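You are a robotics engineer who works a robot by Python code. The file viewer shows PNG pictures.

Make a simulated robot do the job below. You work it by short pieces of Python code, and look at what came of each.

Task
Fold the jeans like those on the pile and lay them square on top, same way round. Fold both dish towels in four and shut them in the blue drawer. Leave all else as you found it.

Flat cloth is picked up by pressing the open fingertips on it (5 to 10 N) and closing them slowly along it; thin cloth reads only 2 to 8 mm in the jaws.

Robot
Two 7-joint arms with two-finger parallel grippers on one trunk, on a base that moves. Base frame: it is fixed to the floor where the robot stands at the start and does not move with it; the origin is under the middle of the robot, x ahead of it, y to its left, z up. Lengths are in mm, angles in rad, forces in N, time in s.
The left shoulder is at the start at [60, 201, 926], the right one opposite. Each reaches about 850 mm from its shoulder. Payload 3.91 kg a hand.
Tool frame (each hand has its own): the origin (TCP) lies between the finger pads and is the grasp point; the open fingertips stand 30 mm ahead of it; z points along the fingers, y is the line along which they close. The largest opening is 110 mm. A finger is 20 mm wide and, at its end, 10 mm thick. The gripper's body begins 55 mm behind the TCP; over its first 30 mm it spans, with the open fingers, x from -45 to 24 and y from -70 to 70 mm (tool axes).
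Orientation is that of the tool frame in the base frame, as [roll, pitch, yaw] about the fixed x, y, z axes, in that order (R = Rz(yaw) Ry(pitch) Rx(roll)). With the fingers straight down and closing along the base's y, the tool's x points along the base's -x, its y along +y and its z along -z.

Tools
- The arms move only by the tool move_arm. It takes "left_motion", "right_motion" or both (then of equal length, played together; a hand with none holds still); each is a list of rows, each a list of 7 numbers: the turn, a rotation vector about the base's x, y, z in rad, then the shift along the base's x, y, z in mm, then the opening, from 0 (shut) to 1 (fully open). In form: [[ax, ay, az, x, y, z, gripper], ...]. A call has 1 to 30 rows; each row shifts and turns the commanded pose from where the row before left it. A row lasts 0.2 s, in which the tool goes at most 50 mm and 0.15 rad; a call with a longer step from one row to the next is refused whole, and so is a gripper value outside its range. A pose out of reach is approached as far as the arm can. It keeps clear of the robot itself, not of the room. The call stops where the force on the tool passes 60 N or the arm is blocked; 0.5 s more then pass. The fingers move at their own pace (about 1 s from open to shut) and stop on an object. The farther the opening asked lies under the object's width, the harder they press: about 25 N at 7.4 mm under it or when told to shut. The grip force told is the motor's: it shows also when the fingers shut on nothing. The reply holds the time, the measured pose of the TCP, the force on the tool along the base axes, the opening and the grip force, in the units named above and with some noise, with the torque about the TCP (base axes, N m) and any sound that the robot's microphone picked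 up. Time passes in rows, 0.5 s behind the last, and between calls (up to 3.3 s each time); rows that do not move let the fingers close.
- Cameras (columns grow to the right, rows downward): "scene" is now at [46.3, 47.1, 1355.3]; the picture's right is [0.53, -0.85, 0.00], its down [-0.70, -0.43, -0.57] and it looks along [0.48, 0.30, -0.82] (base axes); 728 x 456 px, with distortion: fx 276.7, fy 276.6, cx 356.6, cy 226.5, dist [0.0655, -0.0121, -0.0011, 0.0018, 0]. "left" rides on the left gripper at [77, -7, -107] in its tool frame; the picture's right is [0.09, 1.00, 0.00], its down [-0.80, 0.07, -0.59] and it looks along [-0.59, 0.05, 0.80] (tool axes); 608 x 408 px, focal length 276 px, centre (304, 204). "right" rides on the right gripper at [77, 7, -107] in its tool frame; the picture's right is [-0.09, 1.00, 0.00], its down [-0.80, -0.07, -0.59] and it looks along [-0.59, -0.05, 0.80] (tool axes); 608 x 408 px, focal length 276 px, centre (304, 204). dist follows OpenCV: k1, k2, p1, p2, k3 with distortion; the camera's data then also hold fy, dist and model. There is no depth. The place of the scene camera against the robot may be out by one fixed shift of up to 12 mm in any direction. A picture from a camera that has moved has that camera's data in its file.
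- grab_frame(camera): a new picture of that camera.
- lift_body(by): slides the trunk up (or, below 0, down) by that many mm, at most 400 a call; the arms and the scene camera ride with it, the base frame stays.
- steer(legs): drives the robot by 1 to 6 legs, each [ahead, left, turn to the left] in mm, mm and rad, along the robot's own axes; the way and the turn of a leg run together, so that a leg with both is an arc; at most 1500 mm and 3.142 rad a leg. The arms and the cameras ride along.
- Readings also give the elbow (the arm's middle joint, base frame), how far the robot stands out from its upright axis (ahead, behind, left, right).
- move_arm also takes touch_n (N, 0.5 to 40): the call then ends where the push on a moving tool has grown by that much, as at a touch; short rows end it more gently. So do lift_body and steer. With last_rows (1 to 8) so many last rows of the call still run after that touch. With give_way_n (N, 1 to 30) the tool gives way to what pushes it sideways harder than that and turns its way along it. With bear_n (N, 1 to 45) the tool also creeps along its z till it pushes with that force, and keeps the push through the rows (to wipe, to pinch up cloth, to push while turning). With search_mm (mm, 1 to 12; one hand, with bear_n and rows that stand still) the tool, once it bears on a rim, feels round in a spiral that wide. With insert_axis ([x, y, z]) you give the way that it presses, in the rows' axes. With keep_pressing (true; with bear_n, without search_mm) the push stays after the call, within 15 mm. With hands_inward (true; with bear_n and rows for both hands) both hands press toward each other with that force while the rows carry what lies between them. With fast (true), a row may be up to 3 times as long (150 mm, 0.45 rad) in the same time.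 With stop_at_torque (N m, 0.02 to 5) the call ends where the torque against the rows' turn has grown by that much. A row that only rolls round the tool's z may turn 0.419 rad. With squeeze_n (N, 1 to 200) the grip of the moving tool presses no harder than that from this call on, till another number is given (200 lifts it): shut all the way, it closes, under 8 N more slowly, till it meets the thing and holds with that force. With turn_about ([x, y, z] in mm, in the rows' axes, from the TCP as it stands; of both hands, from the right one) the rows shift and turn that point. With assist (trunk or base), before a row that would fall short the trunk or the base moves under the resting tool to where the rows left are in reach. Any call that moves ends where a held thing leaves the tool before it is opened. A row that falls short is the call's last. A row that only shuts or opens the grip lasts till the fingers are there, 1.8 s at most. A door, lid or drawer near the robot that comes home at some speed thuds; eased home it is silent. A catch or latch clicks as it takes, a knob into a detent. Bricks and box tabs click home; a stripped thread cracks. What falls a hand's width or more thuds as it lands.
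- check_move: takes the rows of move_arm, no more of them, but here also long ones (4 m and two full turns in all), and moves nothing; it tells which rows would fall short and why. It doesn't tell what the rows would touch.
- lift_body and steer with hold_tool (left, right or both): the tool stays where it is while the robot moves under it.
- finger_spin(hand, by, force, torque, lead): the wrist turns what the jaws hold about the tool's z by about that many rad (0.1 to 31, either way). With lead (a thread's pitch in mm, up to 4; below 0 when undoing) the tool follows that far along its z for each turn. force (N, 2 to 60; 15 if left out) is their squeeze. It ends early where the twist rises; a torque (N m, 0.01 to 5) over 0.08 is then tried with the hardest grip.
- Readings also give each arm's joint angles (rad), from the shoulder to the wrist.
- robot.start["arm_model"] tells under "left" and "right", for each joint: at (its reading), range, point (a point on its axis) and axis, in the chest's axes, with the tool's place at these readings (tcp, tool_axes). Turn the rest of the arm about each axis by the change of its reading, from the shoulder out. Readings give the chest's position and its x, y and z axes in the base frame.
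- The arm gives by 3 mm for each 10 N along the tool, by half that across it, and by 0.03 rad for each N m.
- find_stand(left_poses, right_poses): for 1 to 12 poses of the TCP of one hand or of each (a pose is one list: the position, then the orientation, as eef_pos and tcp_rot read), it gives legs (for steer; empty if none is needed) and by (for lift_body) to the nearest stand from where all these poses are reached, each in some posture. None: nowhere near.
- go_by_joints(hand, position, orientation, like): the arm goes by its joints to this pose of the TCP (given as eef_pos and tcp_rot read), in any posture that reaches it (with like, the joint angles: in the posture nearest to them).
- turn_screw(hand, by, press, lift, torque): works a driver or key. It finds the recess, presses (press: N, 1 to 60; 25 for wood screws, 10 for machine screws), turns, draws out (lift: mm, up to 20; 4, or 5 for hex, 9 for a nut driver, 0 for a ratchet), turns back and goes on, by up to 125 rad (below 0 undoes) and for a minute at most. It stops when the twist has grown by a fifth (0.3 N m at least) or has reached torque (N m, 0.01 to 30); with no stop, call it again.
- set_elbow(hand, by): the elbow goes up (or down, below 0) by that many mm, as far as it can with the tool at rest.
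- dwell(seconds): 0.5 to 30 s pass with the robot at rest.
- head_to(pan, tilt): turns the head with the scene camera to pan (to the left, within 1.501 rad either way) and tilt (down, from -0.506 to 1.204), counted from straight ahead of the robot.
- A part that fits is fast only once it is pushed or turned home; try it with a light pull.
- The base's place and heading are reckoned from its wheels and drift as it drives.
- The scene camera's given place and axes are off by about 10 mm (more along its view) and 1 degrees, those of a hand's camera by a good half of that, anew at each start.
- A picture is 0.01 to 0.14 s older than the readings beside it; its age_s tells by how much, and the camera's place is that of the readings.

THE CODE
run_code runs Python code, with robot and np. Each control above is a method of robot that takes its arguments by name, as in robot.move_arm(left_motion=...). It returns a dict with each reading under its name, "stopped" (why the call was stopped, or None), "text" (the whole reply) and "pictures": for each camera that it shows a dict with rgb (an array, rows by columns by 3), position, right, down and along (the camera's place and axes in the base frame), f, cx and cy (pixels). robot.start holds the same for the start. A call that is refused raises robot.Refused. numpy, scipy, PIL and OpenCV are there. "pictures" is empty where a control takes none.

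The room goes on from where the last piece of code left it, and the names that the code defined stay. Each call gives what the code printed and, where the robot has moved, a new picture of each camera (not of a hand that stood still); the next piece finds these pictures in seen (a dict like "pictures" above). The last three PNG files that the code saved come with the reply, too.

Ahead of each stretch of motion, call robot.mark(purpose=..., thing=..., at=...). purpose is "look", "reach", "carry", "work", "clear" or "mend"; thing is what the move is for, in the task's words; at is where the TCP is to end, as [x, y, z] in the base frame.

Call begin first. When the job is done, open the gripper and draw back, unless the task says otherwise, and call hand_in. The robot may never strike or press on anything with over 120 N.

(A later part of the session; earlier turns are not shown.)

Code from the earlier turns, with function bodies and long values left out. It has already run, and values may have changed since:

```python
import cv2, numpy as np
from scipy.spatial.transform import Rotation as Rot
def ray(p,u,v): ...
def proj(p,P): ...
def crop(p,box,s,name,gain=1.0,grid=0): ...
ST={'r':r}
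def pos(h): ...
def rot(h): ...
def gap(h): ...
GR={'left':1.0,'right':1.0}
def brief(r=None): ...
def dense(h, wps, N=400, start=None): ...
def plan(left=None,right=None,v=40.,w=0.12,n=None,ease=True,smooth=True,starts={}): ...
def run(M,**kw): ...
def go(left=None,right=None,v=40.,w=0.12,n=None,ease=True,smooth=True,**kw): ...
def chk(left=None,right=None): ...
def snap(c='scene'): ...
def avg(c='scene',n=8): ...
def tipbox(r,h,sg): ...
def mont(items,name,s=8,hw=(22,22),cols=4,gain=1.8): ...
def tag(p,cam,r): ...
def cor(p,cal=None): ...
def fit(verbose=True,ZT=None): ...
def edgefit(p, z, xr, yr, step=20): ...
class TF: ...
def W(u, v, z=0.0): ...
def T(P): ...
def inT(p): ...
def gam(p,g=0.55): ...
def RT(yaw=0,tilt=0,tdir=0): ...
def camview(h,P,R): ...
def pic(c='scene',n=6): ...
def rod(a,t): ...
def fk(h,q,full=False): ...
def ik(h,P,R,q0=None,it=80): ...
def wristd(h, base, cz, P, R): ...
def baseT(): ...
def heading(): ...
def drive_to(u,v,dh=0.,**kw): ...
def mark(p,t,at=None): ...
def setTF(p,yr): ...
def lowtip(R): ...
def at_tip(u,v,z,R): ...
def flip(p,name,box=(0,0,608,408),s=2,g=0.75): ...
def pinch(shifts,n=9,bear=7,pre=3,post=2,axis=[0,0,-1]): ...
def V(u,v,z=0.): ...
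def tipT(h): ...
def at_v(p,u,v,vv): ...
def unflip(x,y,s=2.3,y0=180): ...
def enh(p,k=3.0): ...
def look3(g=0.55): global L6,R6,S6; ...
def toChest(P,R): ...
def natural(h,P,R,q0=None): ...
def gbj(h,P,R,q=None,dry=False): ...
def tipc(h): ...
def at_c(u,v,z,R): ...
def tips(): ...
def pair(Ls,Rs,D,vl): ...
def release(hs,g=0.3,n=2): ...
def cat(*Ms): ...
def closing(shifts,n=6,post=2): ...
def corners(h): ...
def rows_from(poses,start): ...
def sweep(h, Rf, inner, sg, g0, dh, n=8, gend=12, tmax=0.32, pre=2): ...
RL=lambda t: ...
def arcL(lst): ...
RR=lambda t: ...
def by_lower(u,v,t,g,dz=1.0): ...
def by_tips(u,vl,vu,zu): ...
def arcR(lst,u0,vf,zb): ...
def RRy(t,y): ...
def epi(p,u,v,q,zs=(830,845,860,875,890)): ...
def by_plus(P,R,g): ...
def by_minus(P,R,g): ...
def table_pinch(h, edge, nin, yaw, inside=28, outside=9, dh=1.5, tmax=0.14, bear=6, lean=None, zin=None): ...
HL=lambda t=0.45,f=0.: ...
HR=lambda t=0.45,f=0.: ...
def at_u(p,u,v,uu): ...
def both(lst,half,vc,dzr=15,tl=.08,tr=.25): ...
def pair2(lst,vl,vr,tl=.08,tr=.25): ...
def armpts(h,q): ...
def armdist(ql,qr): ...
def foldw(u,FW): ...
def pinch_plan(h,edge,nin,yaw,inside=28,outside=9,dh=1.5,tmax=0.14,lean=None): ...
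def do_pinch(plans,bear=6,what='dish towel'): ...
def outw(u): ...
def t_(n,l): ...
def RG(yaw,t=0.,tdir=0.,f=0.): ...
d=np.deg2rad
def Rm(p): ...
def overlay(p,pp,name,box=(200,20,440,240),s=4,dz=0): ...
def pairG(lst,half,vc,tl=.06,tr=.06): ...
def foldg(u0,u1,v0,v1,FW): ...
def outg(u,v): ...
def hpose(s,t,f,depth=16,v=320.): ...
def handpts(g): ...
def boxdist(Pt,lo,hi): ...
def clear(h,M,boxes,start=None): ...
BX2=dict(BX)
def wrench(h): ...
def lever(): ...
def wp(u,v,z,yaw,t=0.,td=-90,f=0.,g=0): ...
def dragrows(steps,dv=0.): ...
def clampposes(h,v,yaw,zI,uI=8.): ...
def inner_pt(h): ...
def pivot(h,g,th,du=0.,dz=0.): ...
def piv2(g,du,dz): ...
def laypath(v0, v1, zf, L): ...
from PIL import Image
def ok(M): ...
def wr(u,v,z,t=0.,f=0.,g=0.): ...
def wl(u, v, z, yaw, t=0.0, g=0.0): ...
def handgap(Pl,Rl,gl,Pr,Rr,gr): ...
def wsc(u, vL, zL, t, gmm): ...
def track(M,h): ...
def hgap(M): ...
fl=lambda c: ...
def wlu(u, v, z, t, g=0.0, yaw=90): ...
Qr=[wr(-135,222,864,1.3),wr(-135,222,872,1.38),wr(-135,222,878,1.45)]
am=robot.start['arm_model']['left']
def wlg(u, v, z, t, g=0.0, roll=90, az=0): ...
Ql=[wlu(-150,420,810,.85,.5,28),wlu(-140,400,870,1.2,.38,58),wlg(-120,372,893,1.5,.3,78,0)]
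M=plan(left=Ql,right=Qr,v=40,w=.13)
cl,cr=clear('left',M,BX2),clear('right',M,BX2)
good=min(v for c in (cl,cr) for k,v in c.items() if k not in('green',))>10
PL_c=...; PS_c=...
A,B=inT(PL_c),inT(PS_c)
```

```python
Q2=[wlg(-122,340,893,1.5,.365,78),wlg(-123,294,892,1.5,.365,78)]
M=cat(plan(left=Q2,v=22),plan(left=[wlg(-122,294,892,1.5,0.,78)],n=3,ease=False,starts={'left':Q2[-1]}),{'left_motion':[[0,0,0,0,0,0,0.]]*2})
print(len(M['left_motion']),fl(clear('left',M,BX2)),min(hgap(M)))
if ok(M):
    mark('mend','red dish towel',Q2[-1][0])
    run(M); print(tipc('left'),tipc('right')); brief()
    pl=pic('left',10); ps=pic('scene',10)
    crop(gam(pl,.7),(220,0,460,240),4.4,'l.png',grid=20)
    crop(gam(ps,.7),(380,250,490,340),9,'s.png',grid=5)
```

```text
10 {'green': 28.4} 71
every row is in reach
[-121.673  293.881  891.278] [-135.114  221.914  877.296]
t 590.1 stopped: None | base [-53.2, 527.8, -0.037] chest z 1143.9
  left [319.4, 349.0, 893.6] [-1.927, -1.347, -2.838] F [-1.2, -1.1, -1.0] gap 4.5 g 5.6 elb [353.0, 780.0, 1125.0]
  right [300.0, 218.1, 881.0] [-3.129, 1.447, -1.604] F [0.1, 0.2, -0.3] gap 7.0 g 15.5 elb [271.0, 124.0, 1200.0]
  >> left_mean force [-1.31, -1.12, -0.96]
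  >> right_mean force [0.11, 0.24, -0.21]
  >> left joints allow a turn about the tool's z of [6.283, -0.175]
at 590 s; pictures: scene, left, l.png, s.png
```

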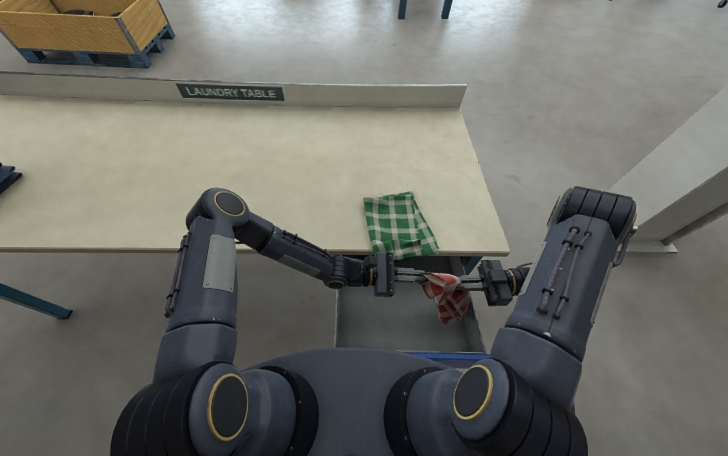

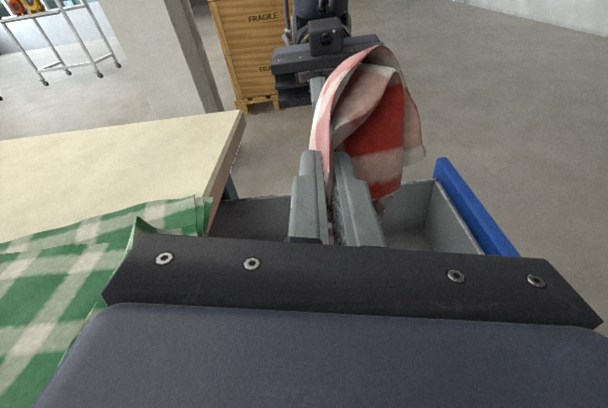

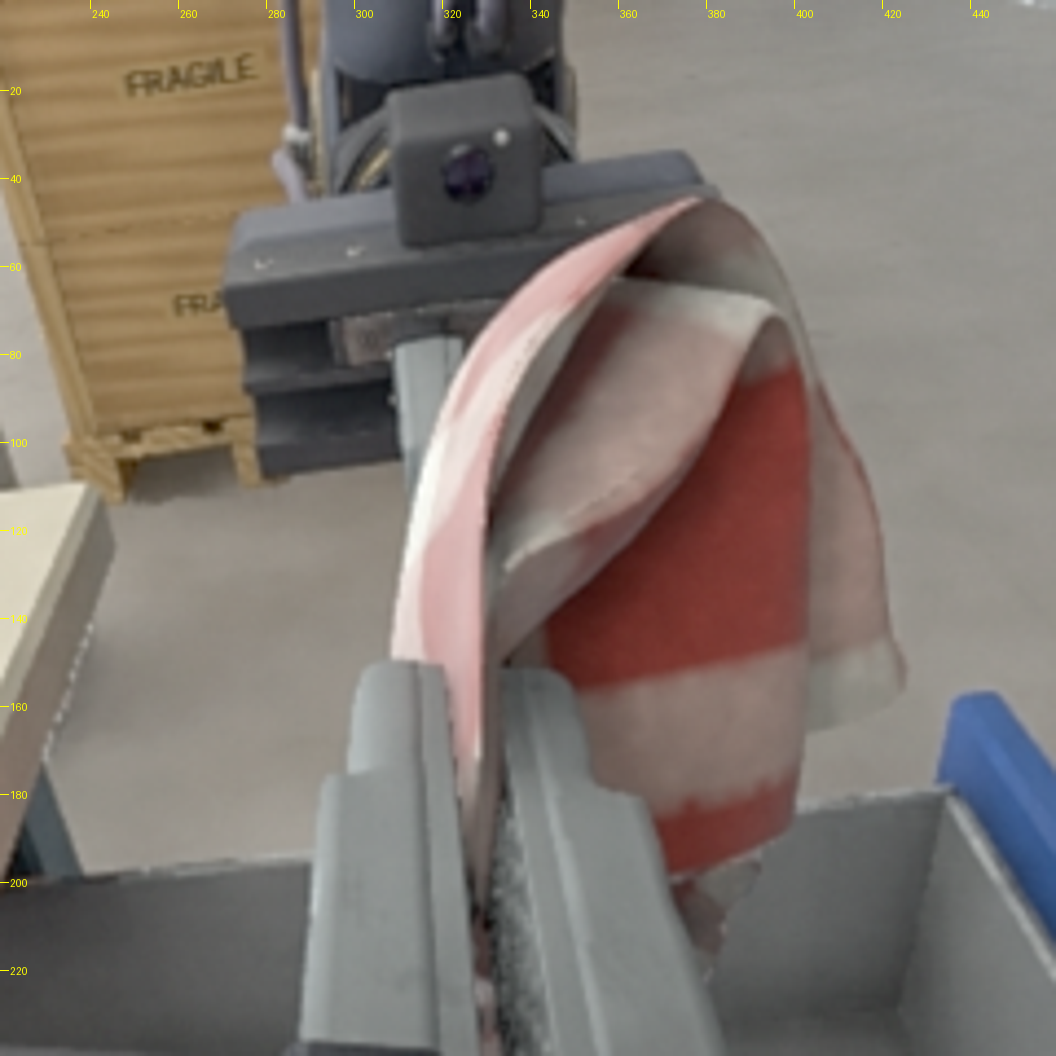

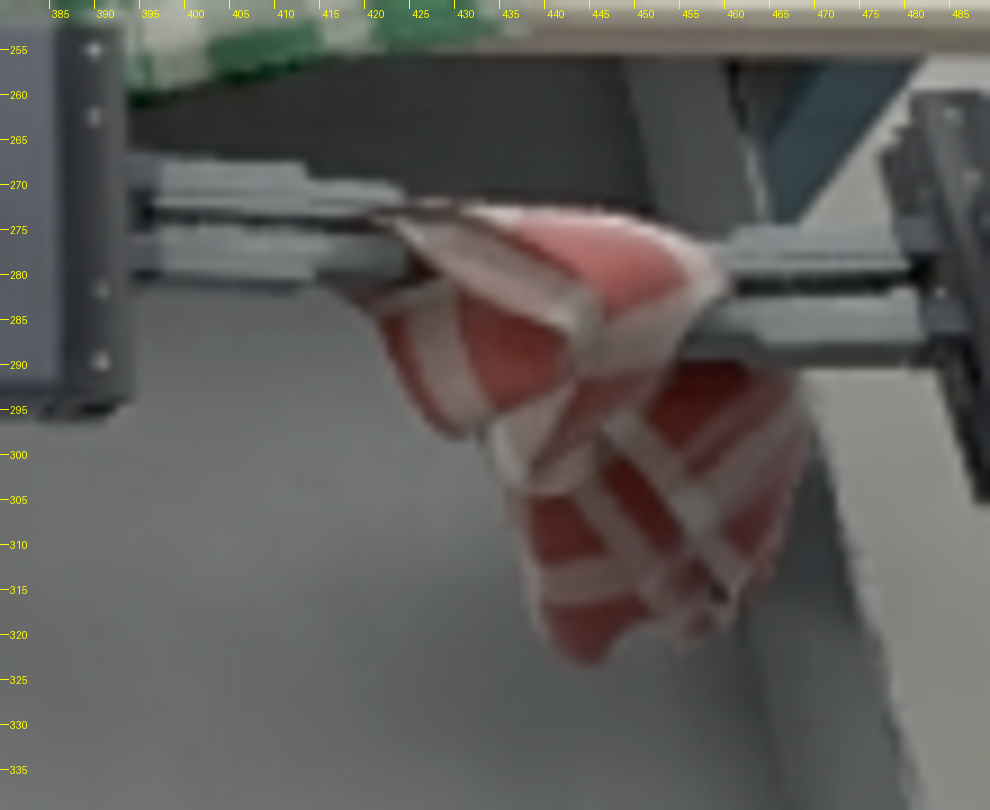

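```python
print(BX2)
print(brief())
```

```text
{'slab': ((0, -10, 783), (800, 2100, 820)), 'leg': ((35, 25, 0), (85, 80, 790)), 'panel': ((-300, 92, 614), (-277, 560, 762)), 'bar': ((-342, 236, 675), (-328, 412, 689)), 'wallR': ((-280, 110, 625), (100, 121, 730)), 'wallL': ((-280, 530, 625), (100, 542, 730)), 'apron': ((35, 0, 753), (80, 2000, 790)), 'floor': ((-280, 110, 615), (100, 542, 628)), 'chest': ((-700, 250, 900), (-312, 720, 1250)), 'green': ((-57, 218, 795), (0, 402, 826))}
t 590.1 stopped: None | base [-53.2, 527.8, -0.037] chest z 1143.9
  left [319.4, 349.0, 893.6] [-1.927, -1.347, -2.838] F [-1.2, -1.1, -1.0] gap 4.5 g 5.6 elb [353.0, 780.0, 1125.0]
  right [300.0, 218.1, 881.0] [-3.129, 1.447, -1.604] F [0.1, 0.2, -0.3] gap 7.0 g 15.5 elb [271.0, 124.0, 1200.0]
  >> left_mean force [-1.31, -1.12, -0.96]
  >> right_mean force [0.11, 0.24, -0.21]
  >> left joints allow a turn about the tool's z of [6.283, -0.175]
None
at 590 s; pictures: none, as the robot has not moved
```

```python
S=pic('scene',4); Lp=pic('left',4); Rp=pic('right',4)
crop(S,(0,0,728,456),2,'s.png',grid=50); crop(Lp,(0,0,608,408),1.6,'l.png',grid=50); crop(Rp,(0,0,608,408),1.6,'r.png',grid=50)
print(tipc('left'),tipc('right'),ST['r']['left_joints'] if 'left_joints' in ST['r'] else [k for k in ST['r']])
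```

```text
[-121.673  293.881  891.278] [-135.114  221.914  877.296] ['stopped', 'text', 't', 'left_eef_pos', 'left_tcp_rot', 'left_ft_force', 'left_mean force', 'left_ft_torque', 'left_finger_gap', 'left_grasp_force', 'left_joint angles', 'left_elbow', 'right_eef_pos', 'right_tcp_rot', 'right_ft_force', 'right_mean force', 'right_ft_torque', 'right_finger_gap', 'right_grasp_force', 'right_joint angles', 'right_elbow', "left joints allow a turn about the tool's z of", 'trunk travel left (down, up)', 'robot x, y, heading', 'stands out', 'chest position', 'chest axes', 'head pan, tilt', 'pictures']
at 590 s; pictures: s.png, l.png, r.png
```

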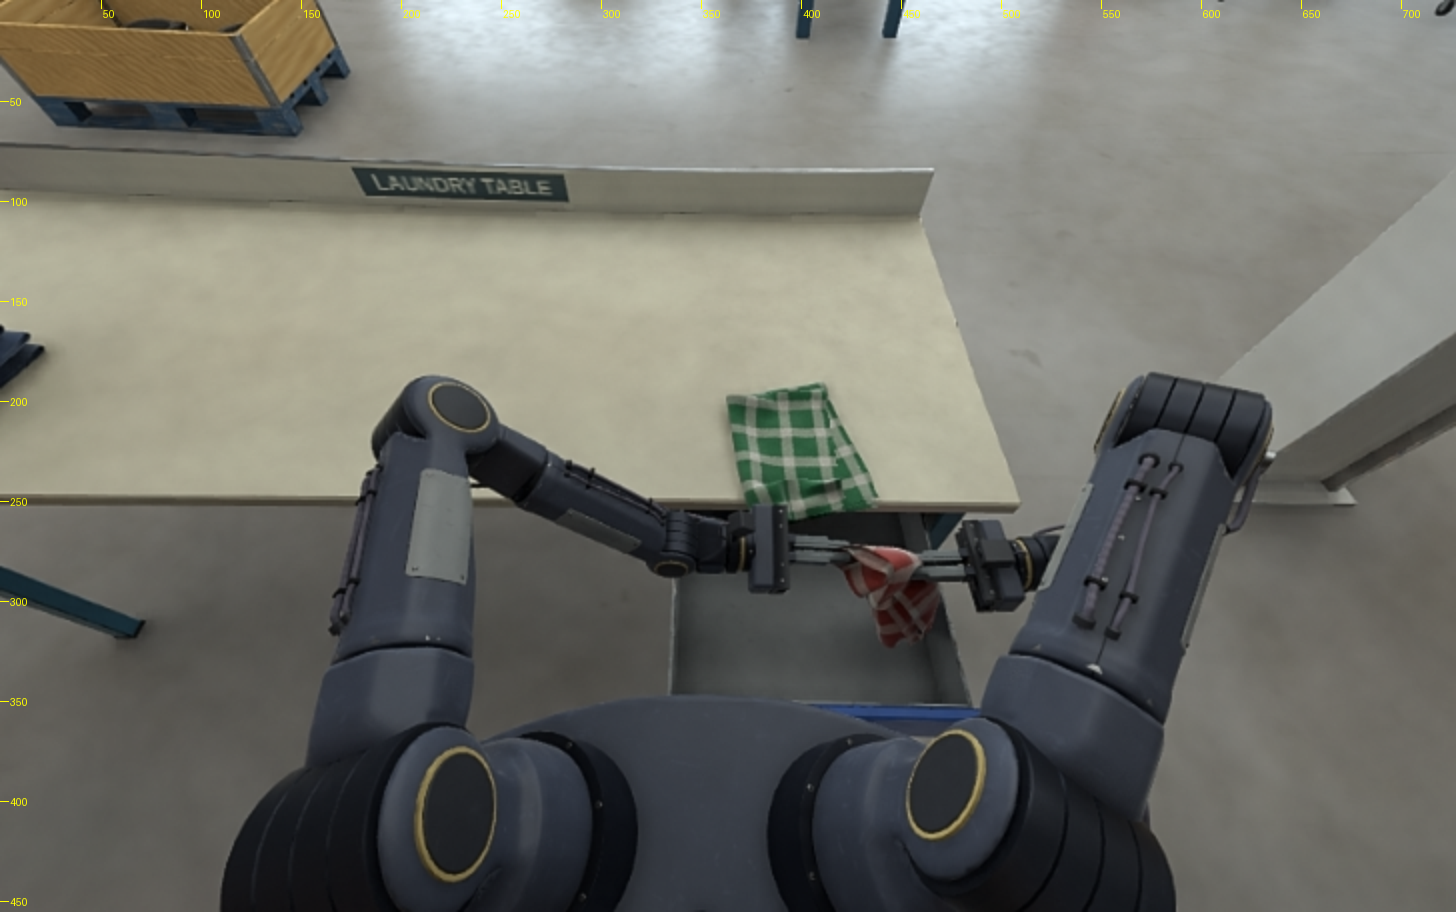

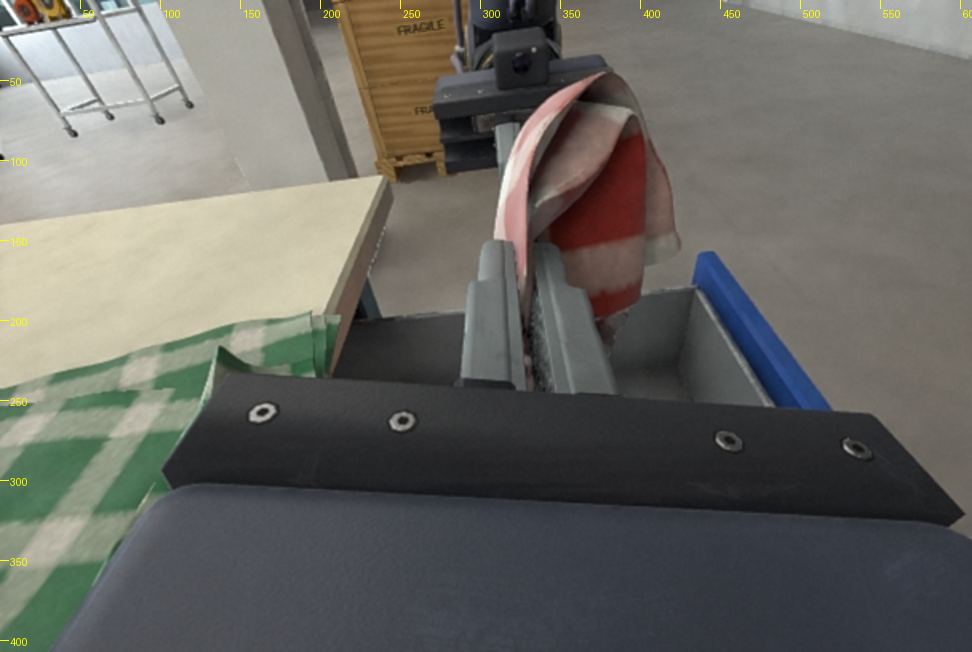

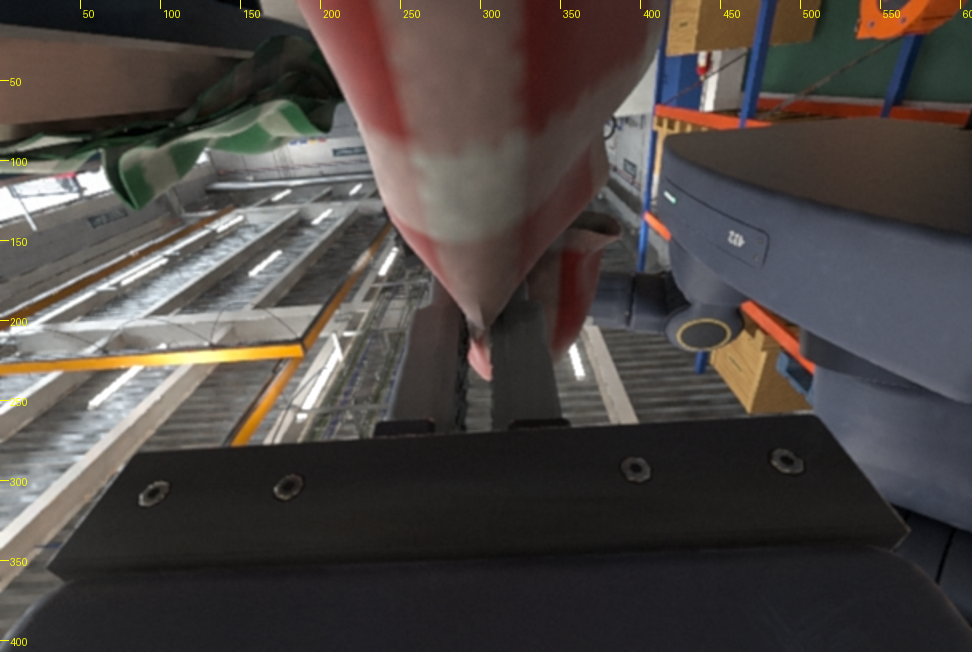

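```python
r=robot.grab_frame(camera='left'); print(r['text'][:900])
print(GR, ST['r']['left_joint angles'], ST['r']['right_joint angles'])
for h in ('left','right'):
    print(h,[ (round(j['range'][0],2),round(j['range'][1],2)) for j in robot.start['arm_model'][h]['joints']] if 'joints' in robot.start['arm_model'][h] else robot.start['arm_model'][h].keys())
Lw=[wlg(-126,300,935,1.3,0,78),wlg(-135,330,1000,.8,0,60),wp(-140,370,1040,0,.45,-90),wp(-140,400,1050,-50,.45,-90),wl(-140,410,1050,-90,.45)]
Rw=[wr(-135,190,875,1.45,0,.45),wr(-135,165,865,1.45,0,.45),wr(-135,165,860,1.45,0,.45),wr(-135,170,850,1.45,0,.45),wr(-135,175,845,1.45,0,.45)]
M=plan(left=Lw,right=Rw,v=35,w=.13,starts={'right':(pos('right'),rot('right'),.45)})
print(len(M['left_motion'])); 
for k in range(0,len(M['left_motion']),30):
    pass
ok({k:v[:30] for k,v in M.items()})
print(fl(clear('left',M,BX2)),fl(clear('right',M,BX2)),hgap(M))
```

```text
taken
{'left': 0.0, 'right': 0.0} [0.213, 1.555, 0.445, 1.731, -1.696, -0.682, 2.85] [0.515, 1.22, -0.555, 1.477, -2.168, -1.798, 0.072]
left dict_keys(['at', 'range', 'point', 'axis', 'slides', 'tcp', 'tool_axes'])
right dict_keys(['at', 'range', 'point', 'axis', 'slides', 'tcp', 'tool_axes'])
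31
left hand would fall short: row 5, 6, 7, 8, 9, 10, 11, 12, 13, 14, 15, 16, 17, 18, 19, 20, 21, 22, 23, 24, 25, 26, 27 (row 5: joint 7 at its end (1 is at the shoulder); short by 11.0 mm and 0.07 rad; another posture of the arm reaches the last pose; with assist the robot looks for a place from which the rows are in reach)
{} {} [86, 112, 133, 154, 174, 190, 203, 211, 219, 226, 232, 238, 243, 248, 253, 258, 263, 268, 273, 278, 282, 286, 290, 292, 294, 296, 297, 299, 300, 300, 301]
at 590 s; pictures: scene
```

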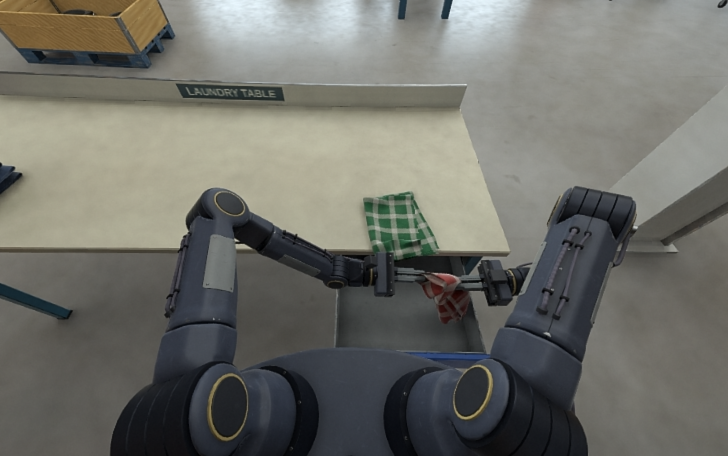

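```python
print(robot.start['arm_model']['left']['range'])
def tryL(Lw,v=35,w=.135):
    M=plan(left=Lw,v=v,w=w); n=len(M['left_motion']); print(n,end=' ')
    if n>30:
        return chk(left=Lw)
    ok(M); print(fl(clear('left',M,BX2)))
for A in ([wlg(-126,305,935,1.3,0,55),wlg(-135,335,990,.9,0,20),wp(-140,370,1030,-25,.6,-90),wl(-140,400,1040,-90,.45)],
          [wlg(-126,305,940,1.45,0,60),wlg(-135,335,1000,1.2,0,25),wp(-140,370,1030,-25,.8,-90),wl(-140,400,1040,-90,.45)],
          [wlg(-126,305,960,1.5,0,70),wlg(-135,335,1020,1.2,0,45),wp(-140,370,1040,0,.7,-90),wl(-140,400,1040,-90,.45)],
          [wlg(-126,305,930,1.1,0,70),wlg(-135,335,980,.6,0,45),wp(-140,370,1030,0,.45,-90),wl(-140,400,1040,-90,.45)],
          ):
    tryL(A)
```

```text
[[-2.25147, 2.25147], [-1.46608, 2.05949], [-2.56563, 2.56563], [0.03491, 2.6529], [-2.86234, 2.86234], [-2.00713, 2.00713], [-3.00197, 3.00197]]
27 every row is in reach
{'green': 39.5}
27 every row is in reach
{}
29 every row is in reach
{}
30 every row is in reach
{}
at 590 s; pictures: scene
```

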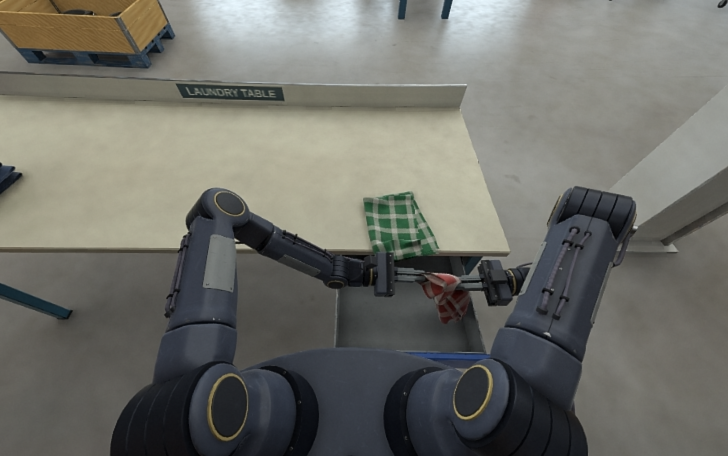

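```python
Ml1=plan(left=[wlg(-126,298,960,1.5,0,74)],right=[wr(-137,222,945,1.45,0,0)],n=4)
Ml1['right_motion'][2][6]=.2; Ml1['right_motion'][3][6]=.4
sL=track(Ml1,'left')[-1]; sR=track(Ml1,'right')[-1]
Ml1['left_motion'].append([0,0,0,0,0,0,0.]); Ml1['right_motion'].append([0,0,0,0,0,0,.4])
Lw=[wlg(-128,308,975,1.42,0,62),wlg(-135,340,1020,1.1,0,28),wp(-140,375,1045,-25,.75,-90),wl(-140,400,1050,-90,.45)]
Rw=[wr(-137,180,940,1.45,0,.45),wr(-137,165,915,1.45,0,.5),wr(-138,170,880,1.45,0,.55),wr(-140,190,850,1.45,0,.55)]
Ml2=plan(left=Lw,right=Rw,v=35,w=.14,starts={'left':sL,'right':sR})
M=cat(Ml1,Ml2); print(len(M['left_motion']))
print(fl(clear('left',M,BX2)),fl(clear('right',M,BX2)),hgap(M))
if ok({k:v[:30] for k,v in M.items()}):
    mark('mend','red dish towel',Lw[-1][0]); run(M); brief(); print(tipc('left'),tipc('right'))
    S=pic('scene',4); Rp=pic('right',4); Lp=pic('left',4)
    crop(S,(300,170,560,380),4,'s.png',grid=20); crop(Rp,(0,0,608,408),1.6,'r.png',grid=50); crop(Lp,(0,0,608,408),1.6,'l.png',grid=50)
```

```text
31
{} {} [72, 73, 74, 75, 75, 93, 120, 136, 150, 164, 178, 190, 200, 209, 217, 225, 233, 240, 246, 252, 257, 261, 265, 268, 271, 273, 275, 277, 279, 279, 280]
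every row is in reach
t 597.5 stopped: None | base [-53.2, 527.8, -0.037] chest z 1144.3
  left [305.6, 438.6, 1077.8] [3.138, 0.447, 1.524] F [-0.8, -0.7, -1.1] gap 4.2 g 4.9 elb [117.0, 674.0, 1464.0]
  right [294.4, 186.8, 853.6] [-3.108, 1.45, -1.58] F [0.1, 0.3, 0.5] gap 61.0 g 0.0 elb [246.0, 89.0, 1171.0]
  >> left joints allow a turn about the tool's z of [4.887, -1.745]
  >> right joints allow a turn about the tool's z of [2.967, -3.491]
[-139.483  399.702 1050.748] [-139.367  190.402  849.987]
at 599 s; pictures: scene, right, left, s.png, r.png, l.png
```

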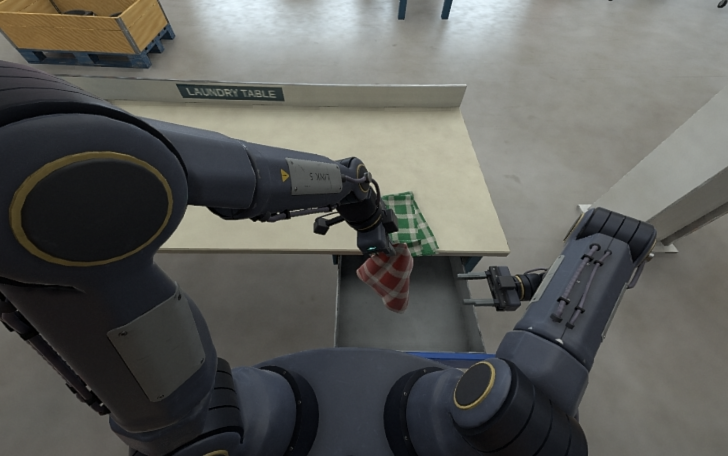

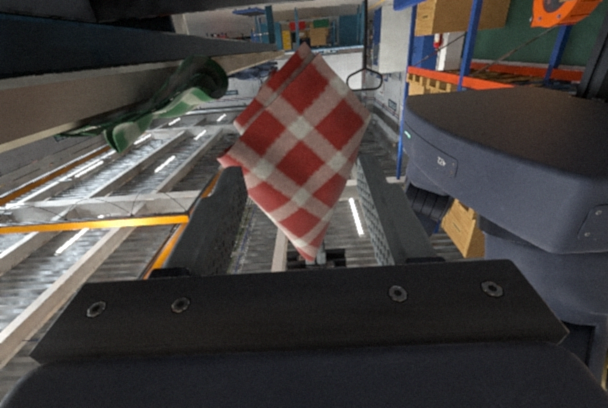

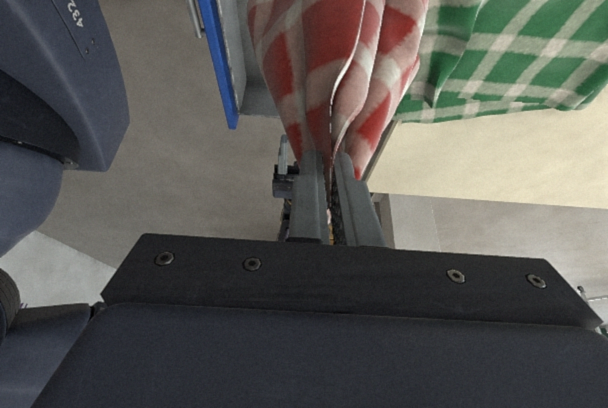

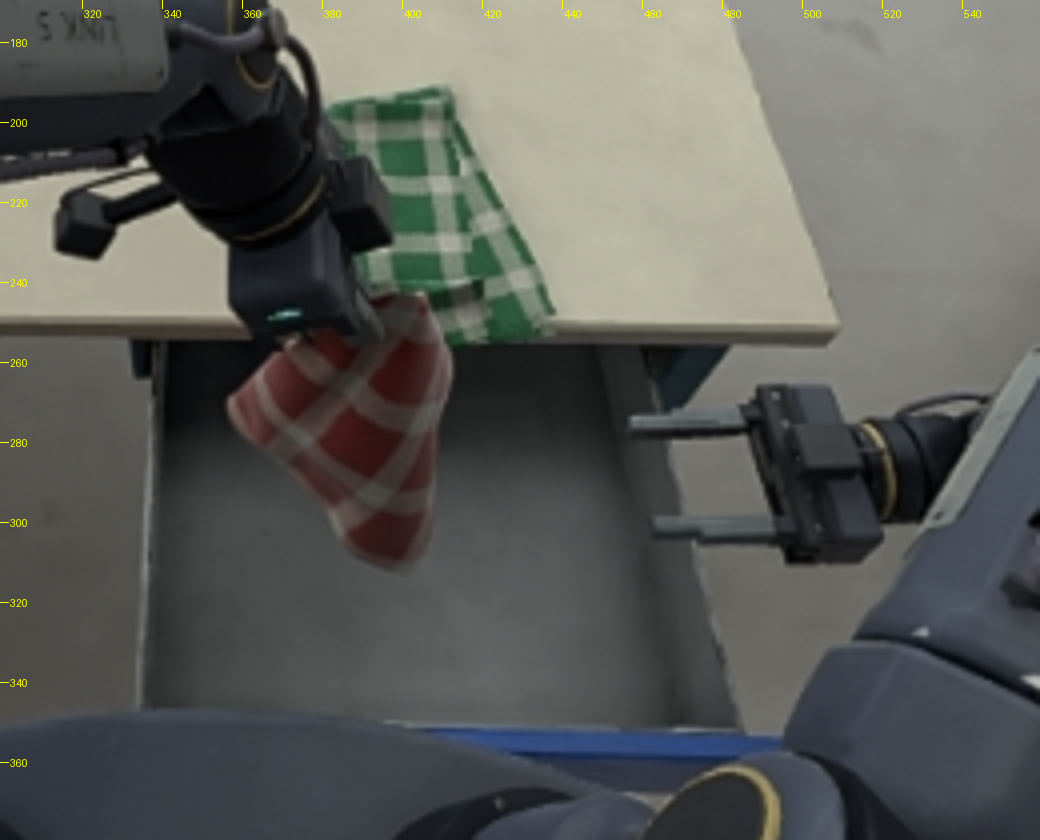

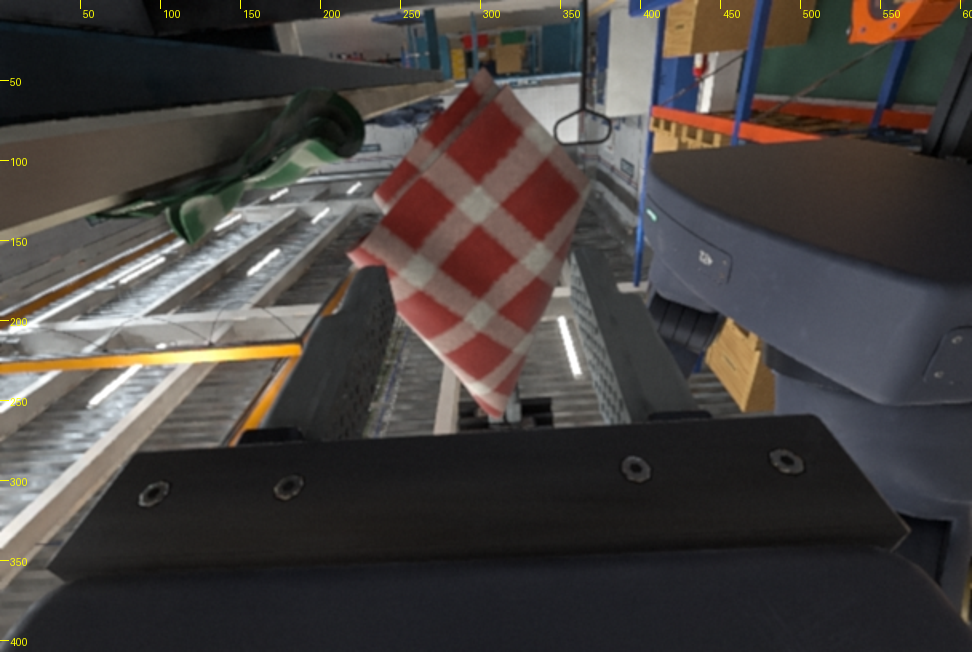

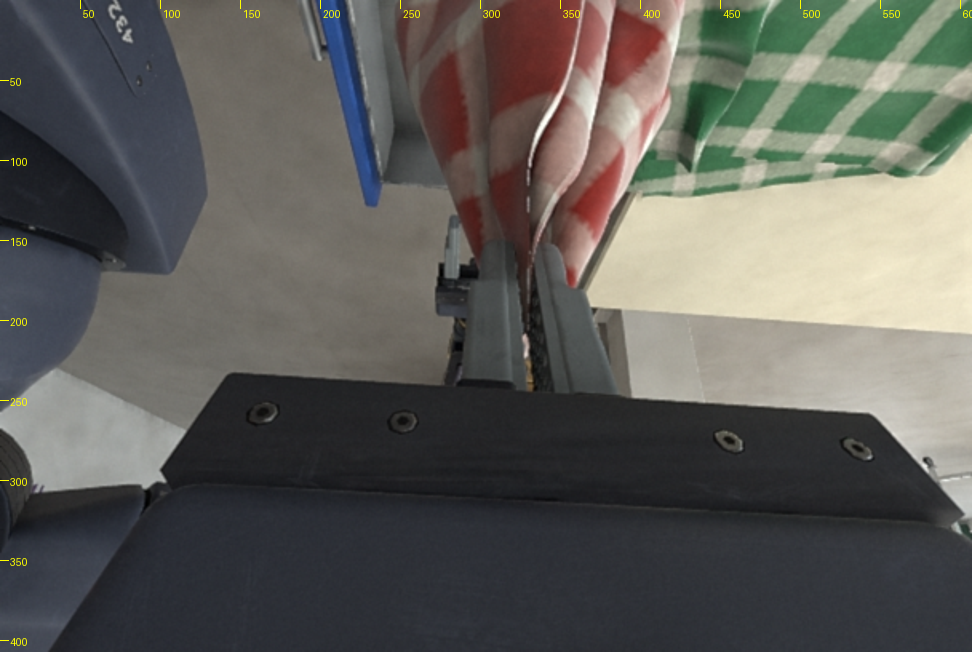

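```python
S=pic('scene',6); Rp=pic('right',6); Lp=pic('left',6)
crop(S,(345,230,435,320),10,'s.png',gain=1.5,grid=10); crop(Rp,(200,30,390,280),4,'r.png',gain=1.3,grid=10); crop(Lp,(230,0,440,200),4,'l.png',grid=10)
A=inT(S);B=inT(Rp);C=inT(Lp)
```

```text
at 599 s; pictures: s.png, r.png, l.png
```

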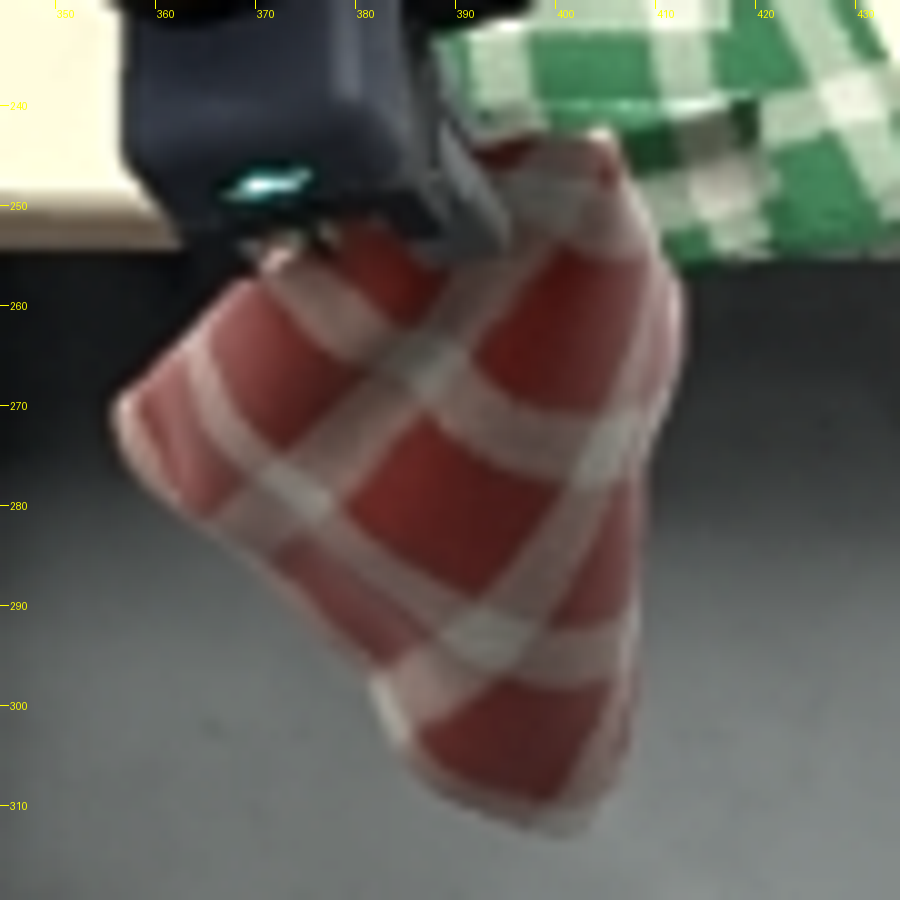

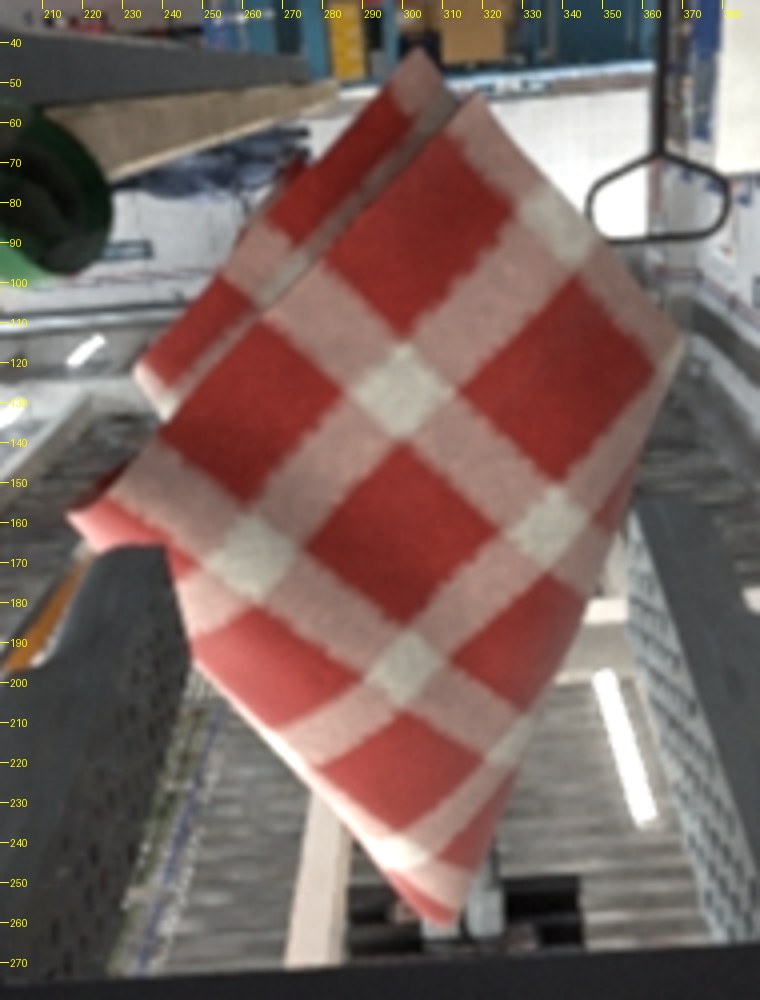

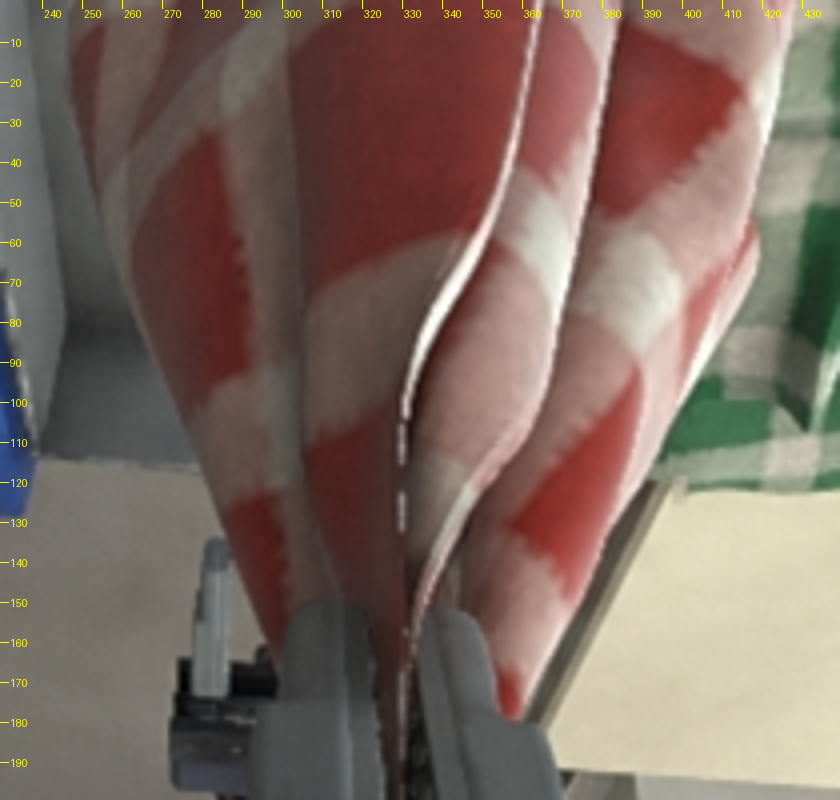

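```python
np.set_printoptions(suppress=True,precision=1)
t_('S',[(A,405,243),(B,217,158)]); t_('S L',[(B,217,158),(C,418,57)])
t_('bot',[(A,402,313),(B,318,52)]); t_('bot2',[(A,402,313),(B,304,42)])
t_('wing',[(A,356,271),(B,233,122)])
t_('x1',[(A,405,275),(B,337,160)]); t_('x1b',[(A,405,275),(B,300,196)]); t_('x1c',[(A,405,275),(B,300,127)])
t_('x2',[(A,393,293),(B,337,160)]);t_('x2b',[(A,393,293),(B,370,115)]);t_('bot3',[(A,402,313),(B,370,115)])
print(A['position'],B['position'],C['position'])
for nm,px in (('S',(217,158)),('c2',(233,122)),('b1',(318,52)),('b2',(304,42)),('r',(370,115))):
    r=ray(B,*px); o=B['position']
    print(nm,[ (int(v),*(o+r*(v-o[1])/r[1])[[0,2]].round().astype(int).tolist(), proj(A,np.array([o+r*(v-o[1])/r[1]]))[0].round().astype(int).tolist()) for v in (300,330,360,390,420,450)])
```

```text
S (array([-33.6, 341.1, 894. ]), [10.830320102797442, 10.830320102797446])
S L (array([-39.8, 362. , 890. ]), [4.9645581120125515, 4.964558112012553])
bot (array([-174.2,  344.1,  788.9]), [15.048563904774015, 15.048563904774007])
bot2 (array([-166.1,  341.6,  778.4]), [19.535482668480824, 19.535482668480707])
wing (array([-63.8, 465.8, 860.6]), [30.784313127895107, 30.784313127895043])
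x1 (array([-156.3,  352.3,  914.1]), [22.06484775301323, 22.06484775301321])
x1b (array([-136.4,  351. ,  941.4]), [7.987742834634855, 7.987742834634834])
x1c (array([-124.9,  342.6,  867.1]), [13.741936545761517, 13.741936545761527])
x2 (array([-180.1,  383.3,  915. ]), [1.2882015544351895, 1.2882015544352483])
x2b (array([-191.6,  375.1,  869.8]), [26.29811733052488, 26.298117330524846])
bot3 (array([-212.3,  355.8,  857.1]), [0.31642467006294617, 0.316424670063047])
[-443.3  477.7 1575.3] [-147.1   51.9  789.4] [-157.8  525.7 1144.7]
S [(300, -58, 873, [417, 258]), (330, -47, 883, [407, 252]), (360, -36, 893, [397, 247]), (390, -26, 903, [386, 242]), (420, -15, 913, [376, 237]), (450, -4, 923, [365, 232])]
c2 [(300, -80, 841, [416, 270]), (330, -72, 847, [406, 266]), (360, -64, 853, [396, 262]), (390, -55, 860, [385, 259]), (420, -47, 866, [375, 255]), (450, -39, 872, [365, 251])]
b1 [(300, -158, 793, [417, 302]), (330, -159, 793, [406, 302]), (360, -160, 794, [396, 302]), (390, -162, 794, [385, 302]), (420, -163, 794, [375, 303]), (450, -164, 795, [365, 303])]
b2 [(300, -147, 785, [416, 299]), (330, -147, 785, [405, 299]), (360, -147, 784, [395, 299]), (390, -148, 784, [385, 299]), (420, -148, 783, [375, 299]), (450, -148, 783, [364, 299])]
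r [(300, -201, 845, [422, 311]), (330, -207, 851, [411, 312]), (360, -213, 858, [400, 313]), (390, -220, 865, [389, 315]), (420, -226, 871, [378, 317]), (450, -233, 878, [366, 318])]
at 599 s; pictures: none, as the robot has not moved
```

```python
Lw=[wl(-122,405,1055,-135,.45),wl(-105,410,1060,-180,.45)]
Rw=[wr(-140,205,875,1.45,0,.55),wr(-140,225,890,1.45,0,.55)]
M=plan(left=Lw,right=Rw,v=30,w=.13)
print(len(M['left_motion']),fl(clear('left',M,BX2)),fl(clear('right',M,BX2)),hgap(M))
if ok(M):
    mark('reach','red dish towel',Rw[-1][0]); run(M); brief(); print(tipc('left'),tipc('right'))
```

```text
14 {} {} [277, 273, 268, 264, 261, 257, 255, 252, 249, 246, 242, 238, 235, 233]
every row is in reach
t 602.3 stopped: None | base [-53.2, 527.8, -0.037] chest z 1143.7
  left [352.9, 434.2, 1086.9] [-3.138, 0.452, -0.042] F [-0.9, -0.6, -1.4] gap 4.0 g 4.1 elb [168.0, 537.0, 1383.0]
  right [295.4, 220.8, 894.2] [-3.107, 1.45, -1.578] F [0.4, 0.1, 0.4] gap 61.0 g 0.0 elb [250.0, 104.0, 1219.0]
  >> left joints allow a turn about the tool's z of [3.491, -2.967]
  >> right joints allow a turn about the tool's z of [2.967, -3.491]
[-105.2  410.5 1059.9] [-139.9  224.4  890.6]
at 602 s; pictures: scene, right, left
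```

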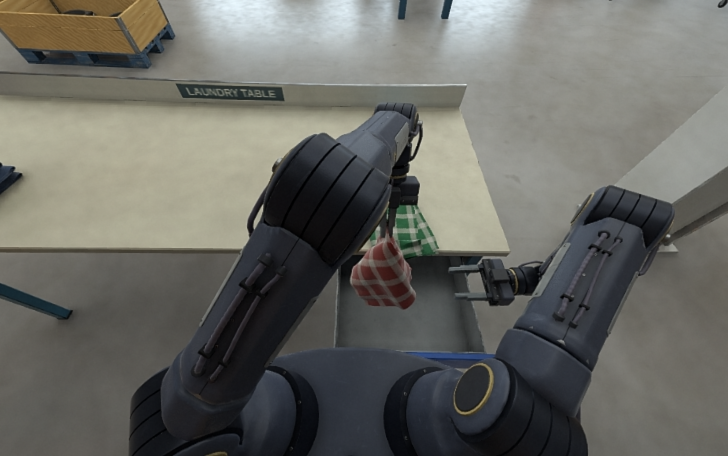

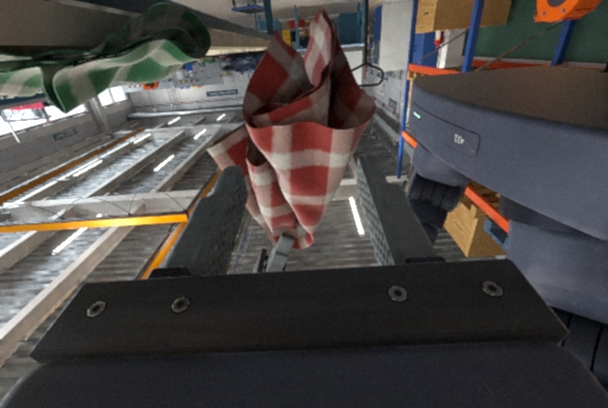

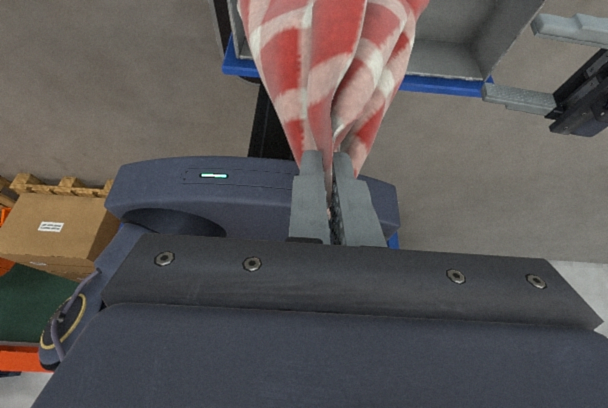

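```python
S=pic('scene',6); Rp=pic('right',6); Lp=pic('left',6)
crop(S,(350,210,480,320),8,'s.png',gain=1.5,grid=10); crop(Rp,(180,20,420,280),4,'r.png',gain=1.3,grid=10); crop(Lp,(130,0,480,260),3,'l.png',grid=20)
A=inT(S);B=inT(Rp);C=inT(Lp)
```

```text
at 605 s; pictures: s.png, r.png, l.png
```

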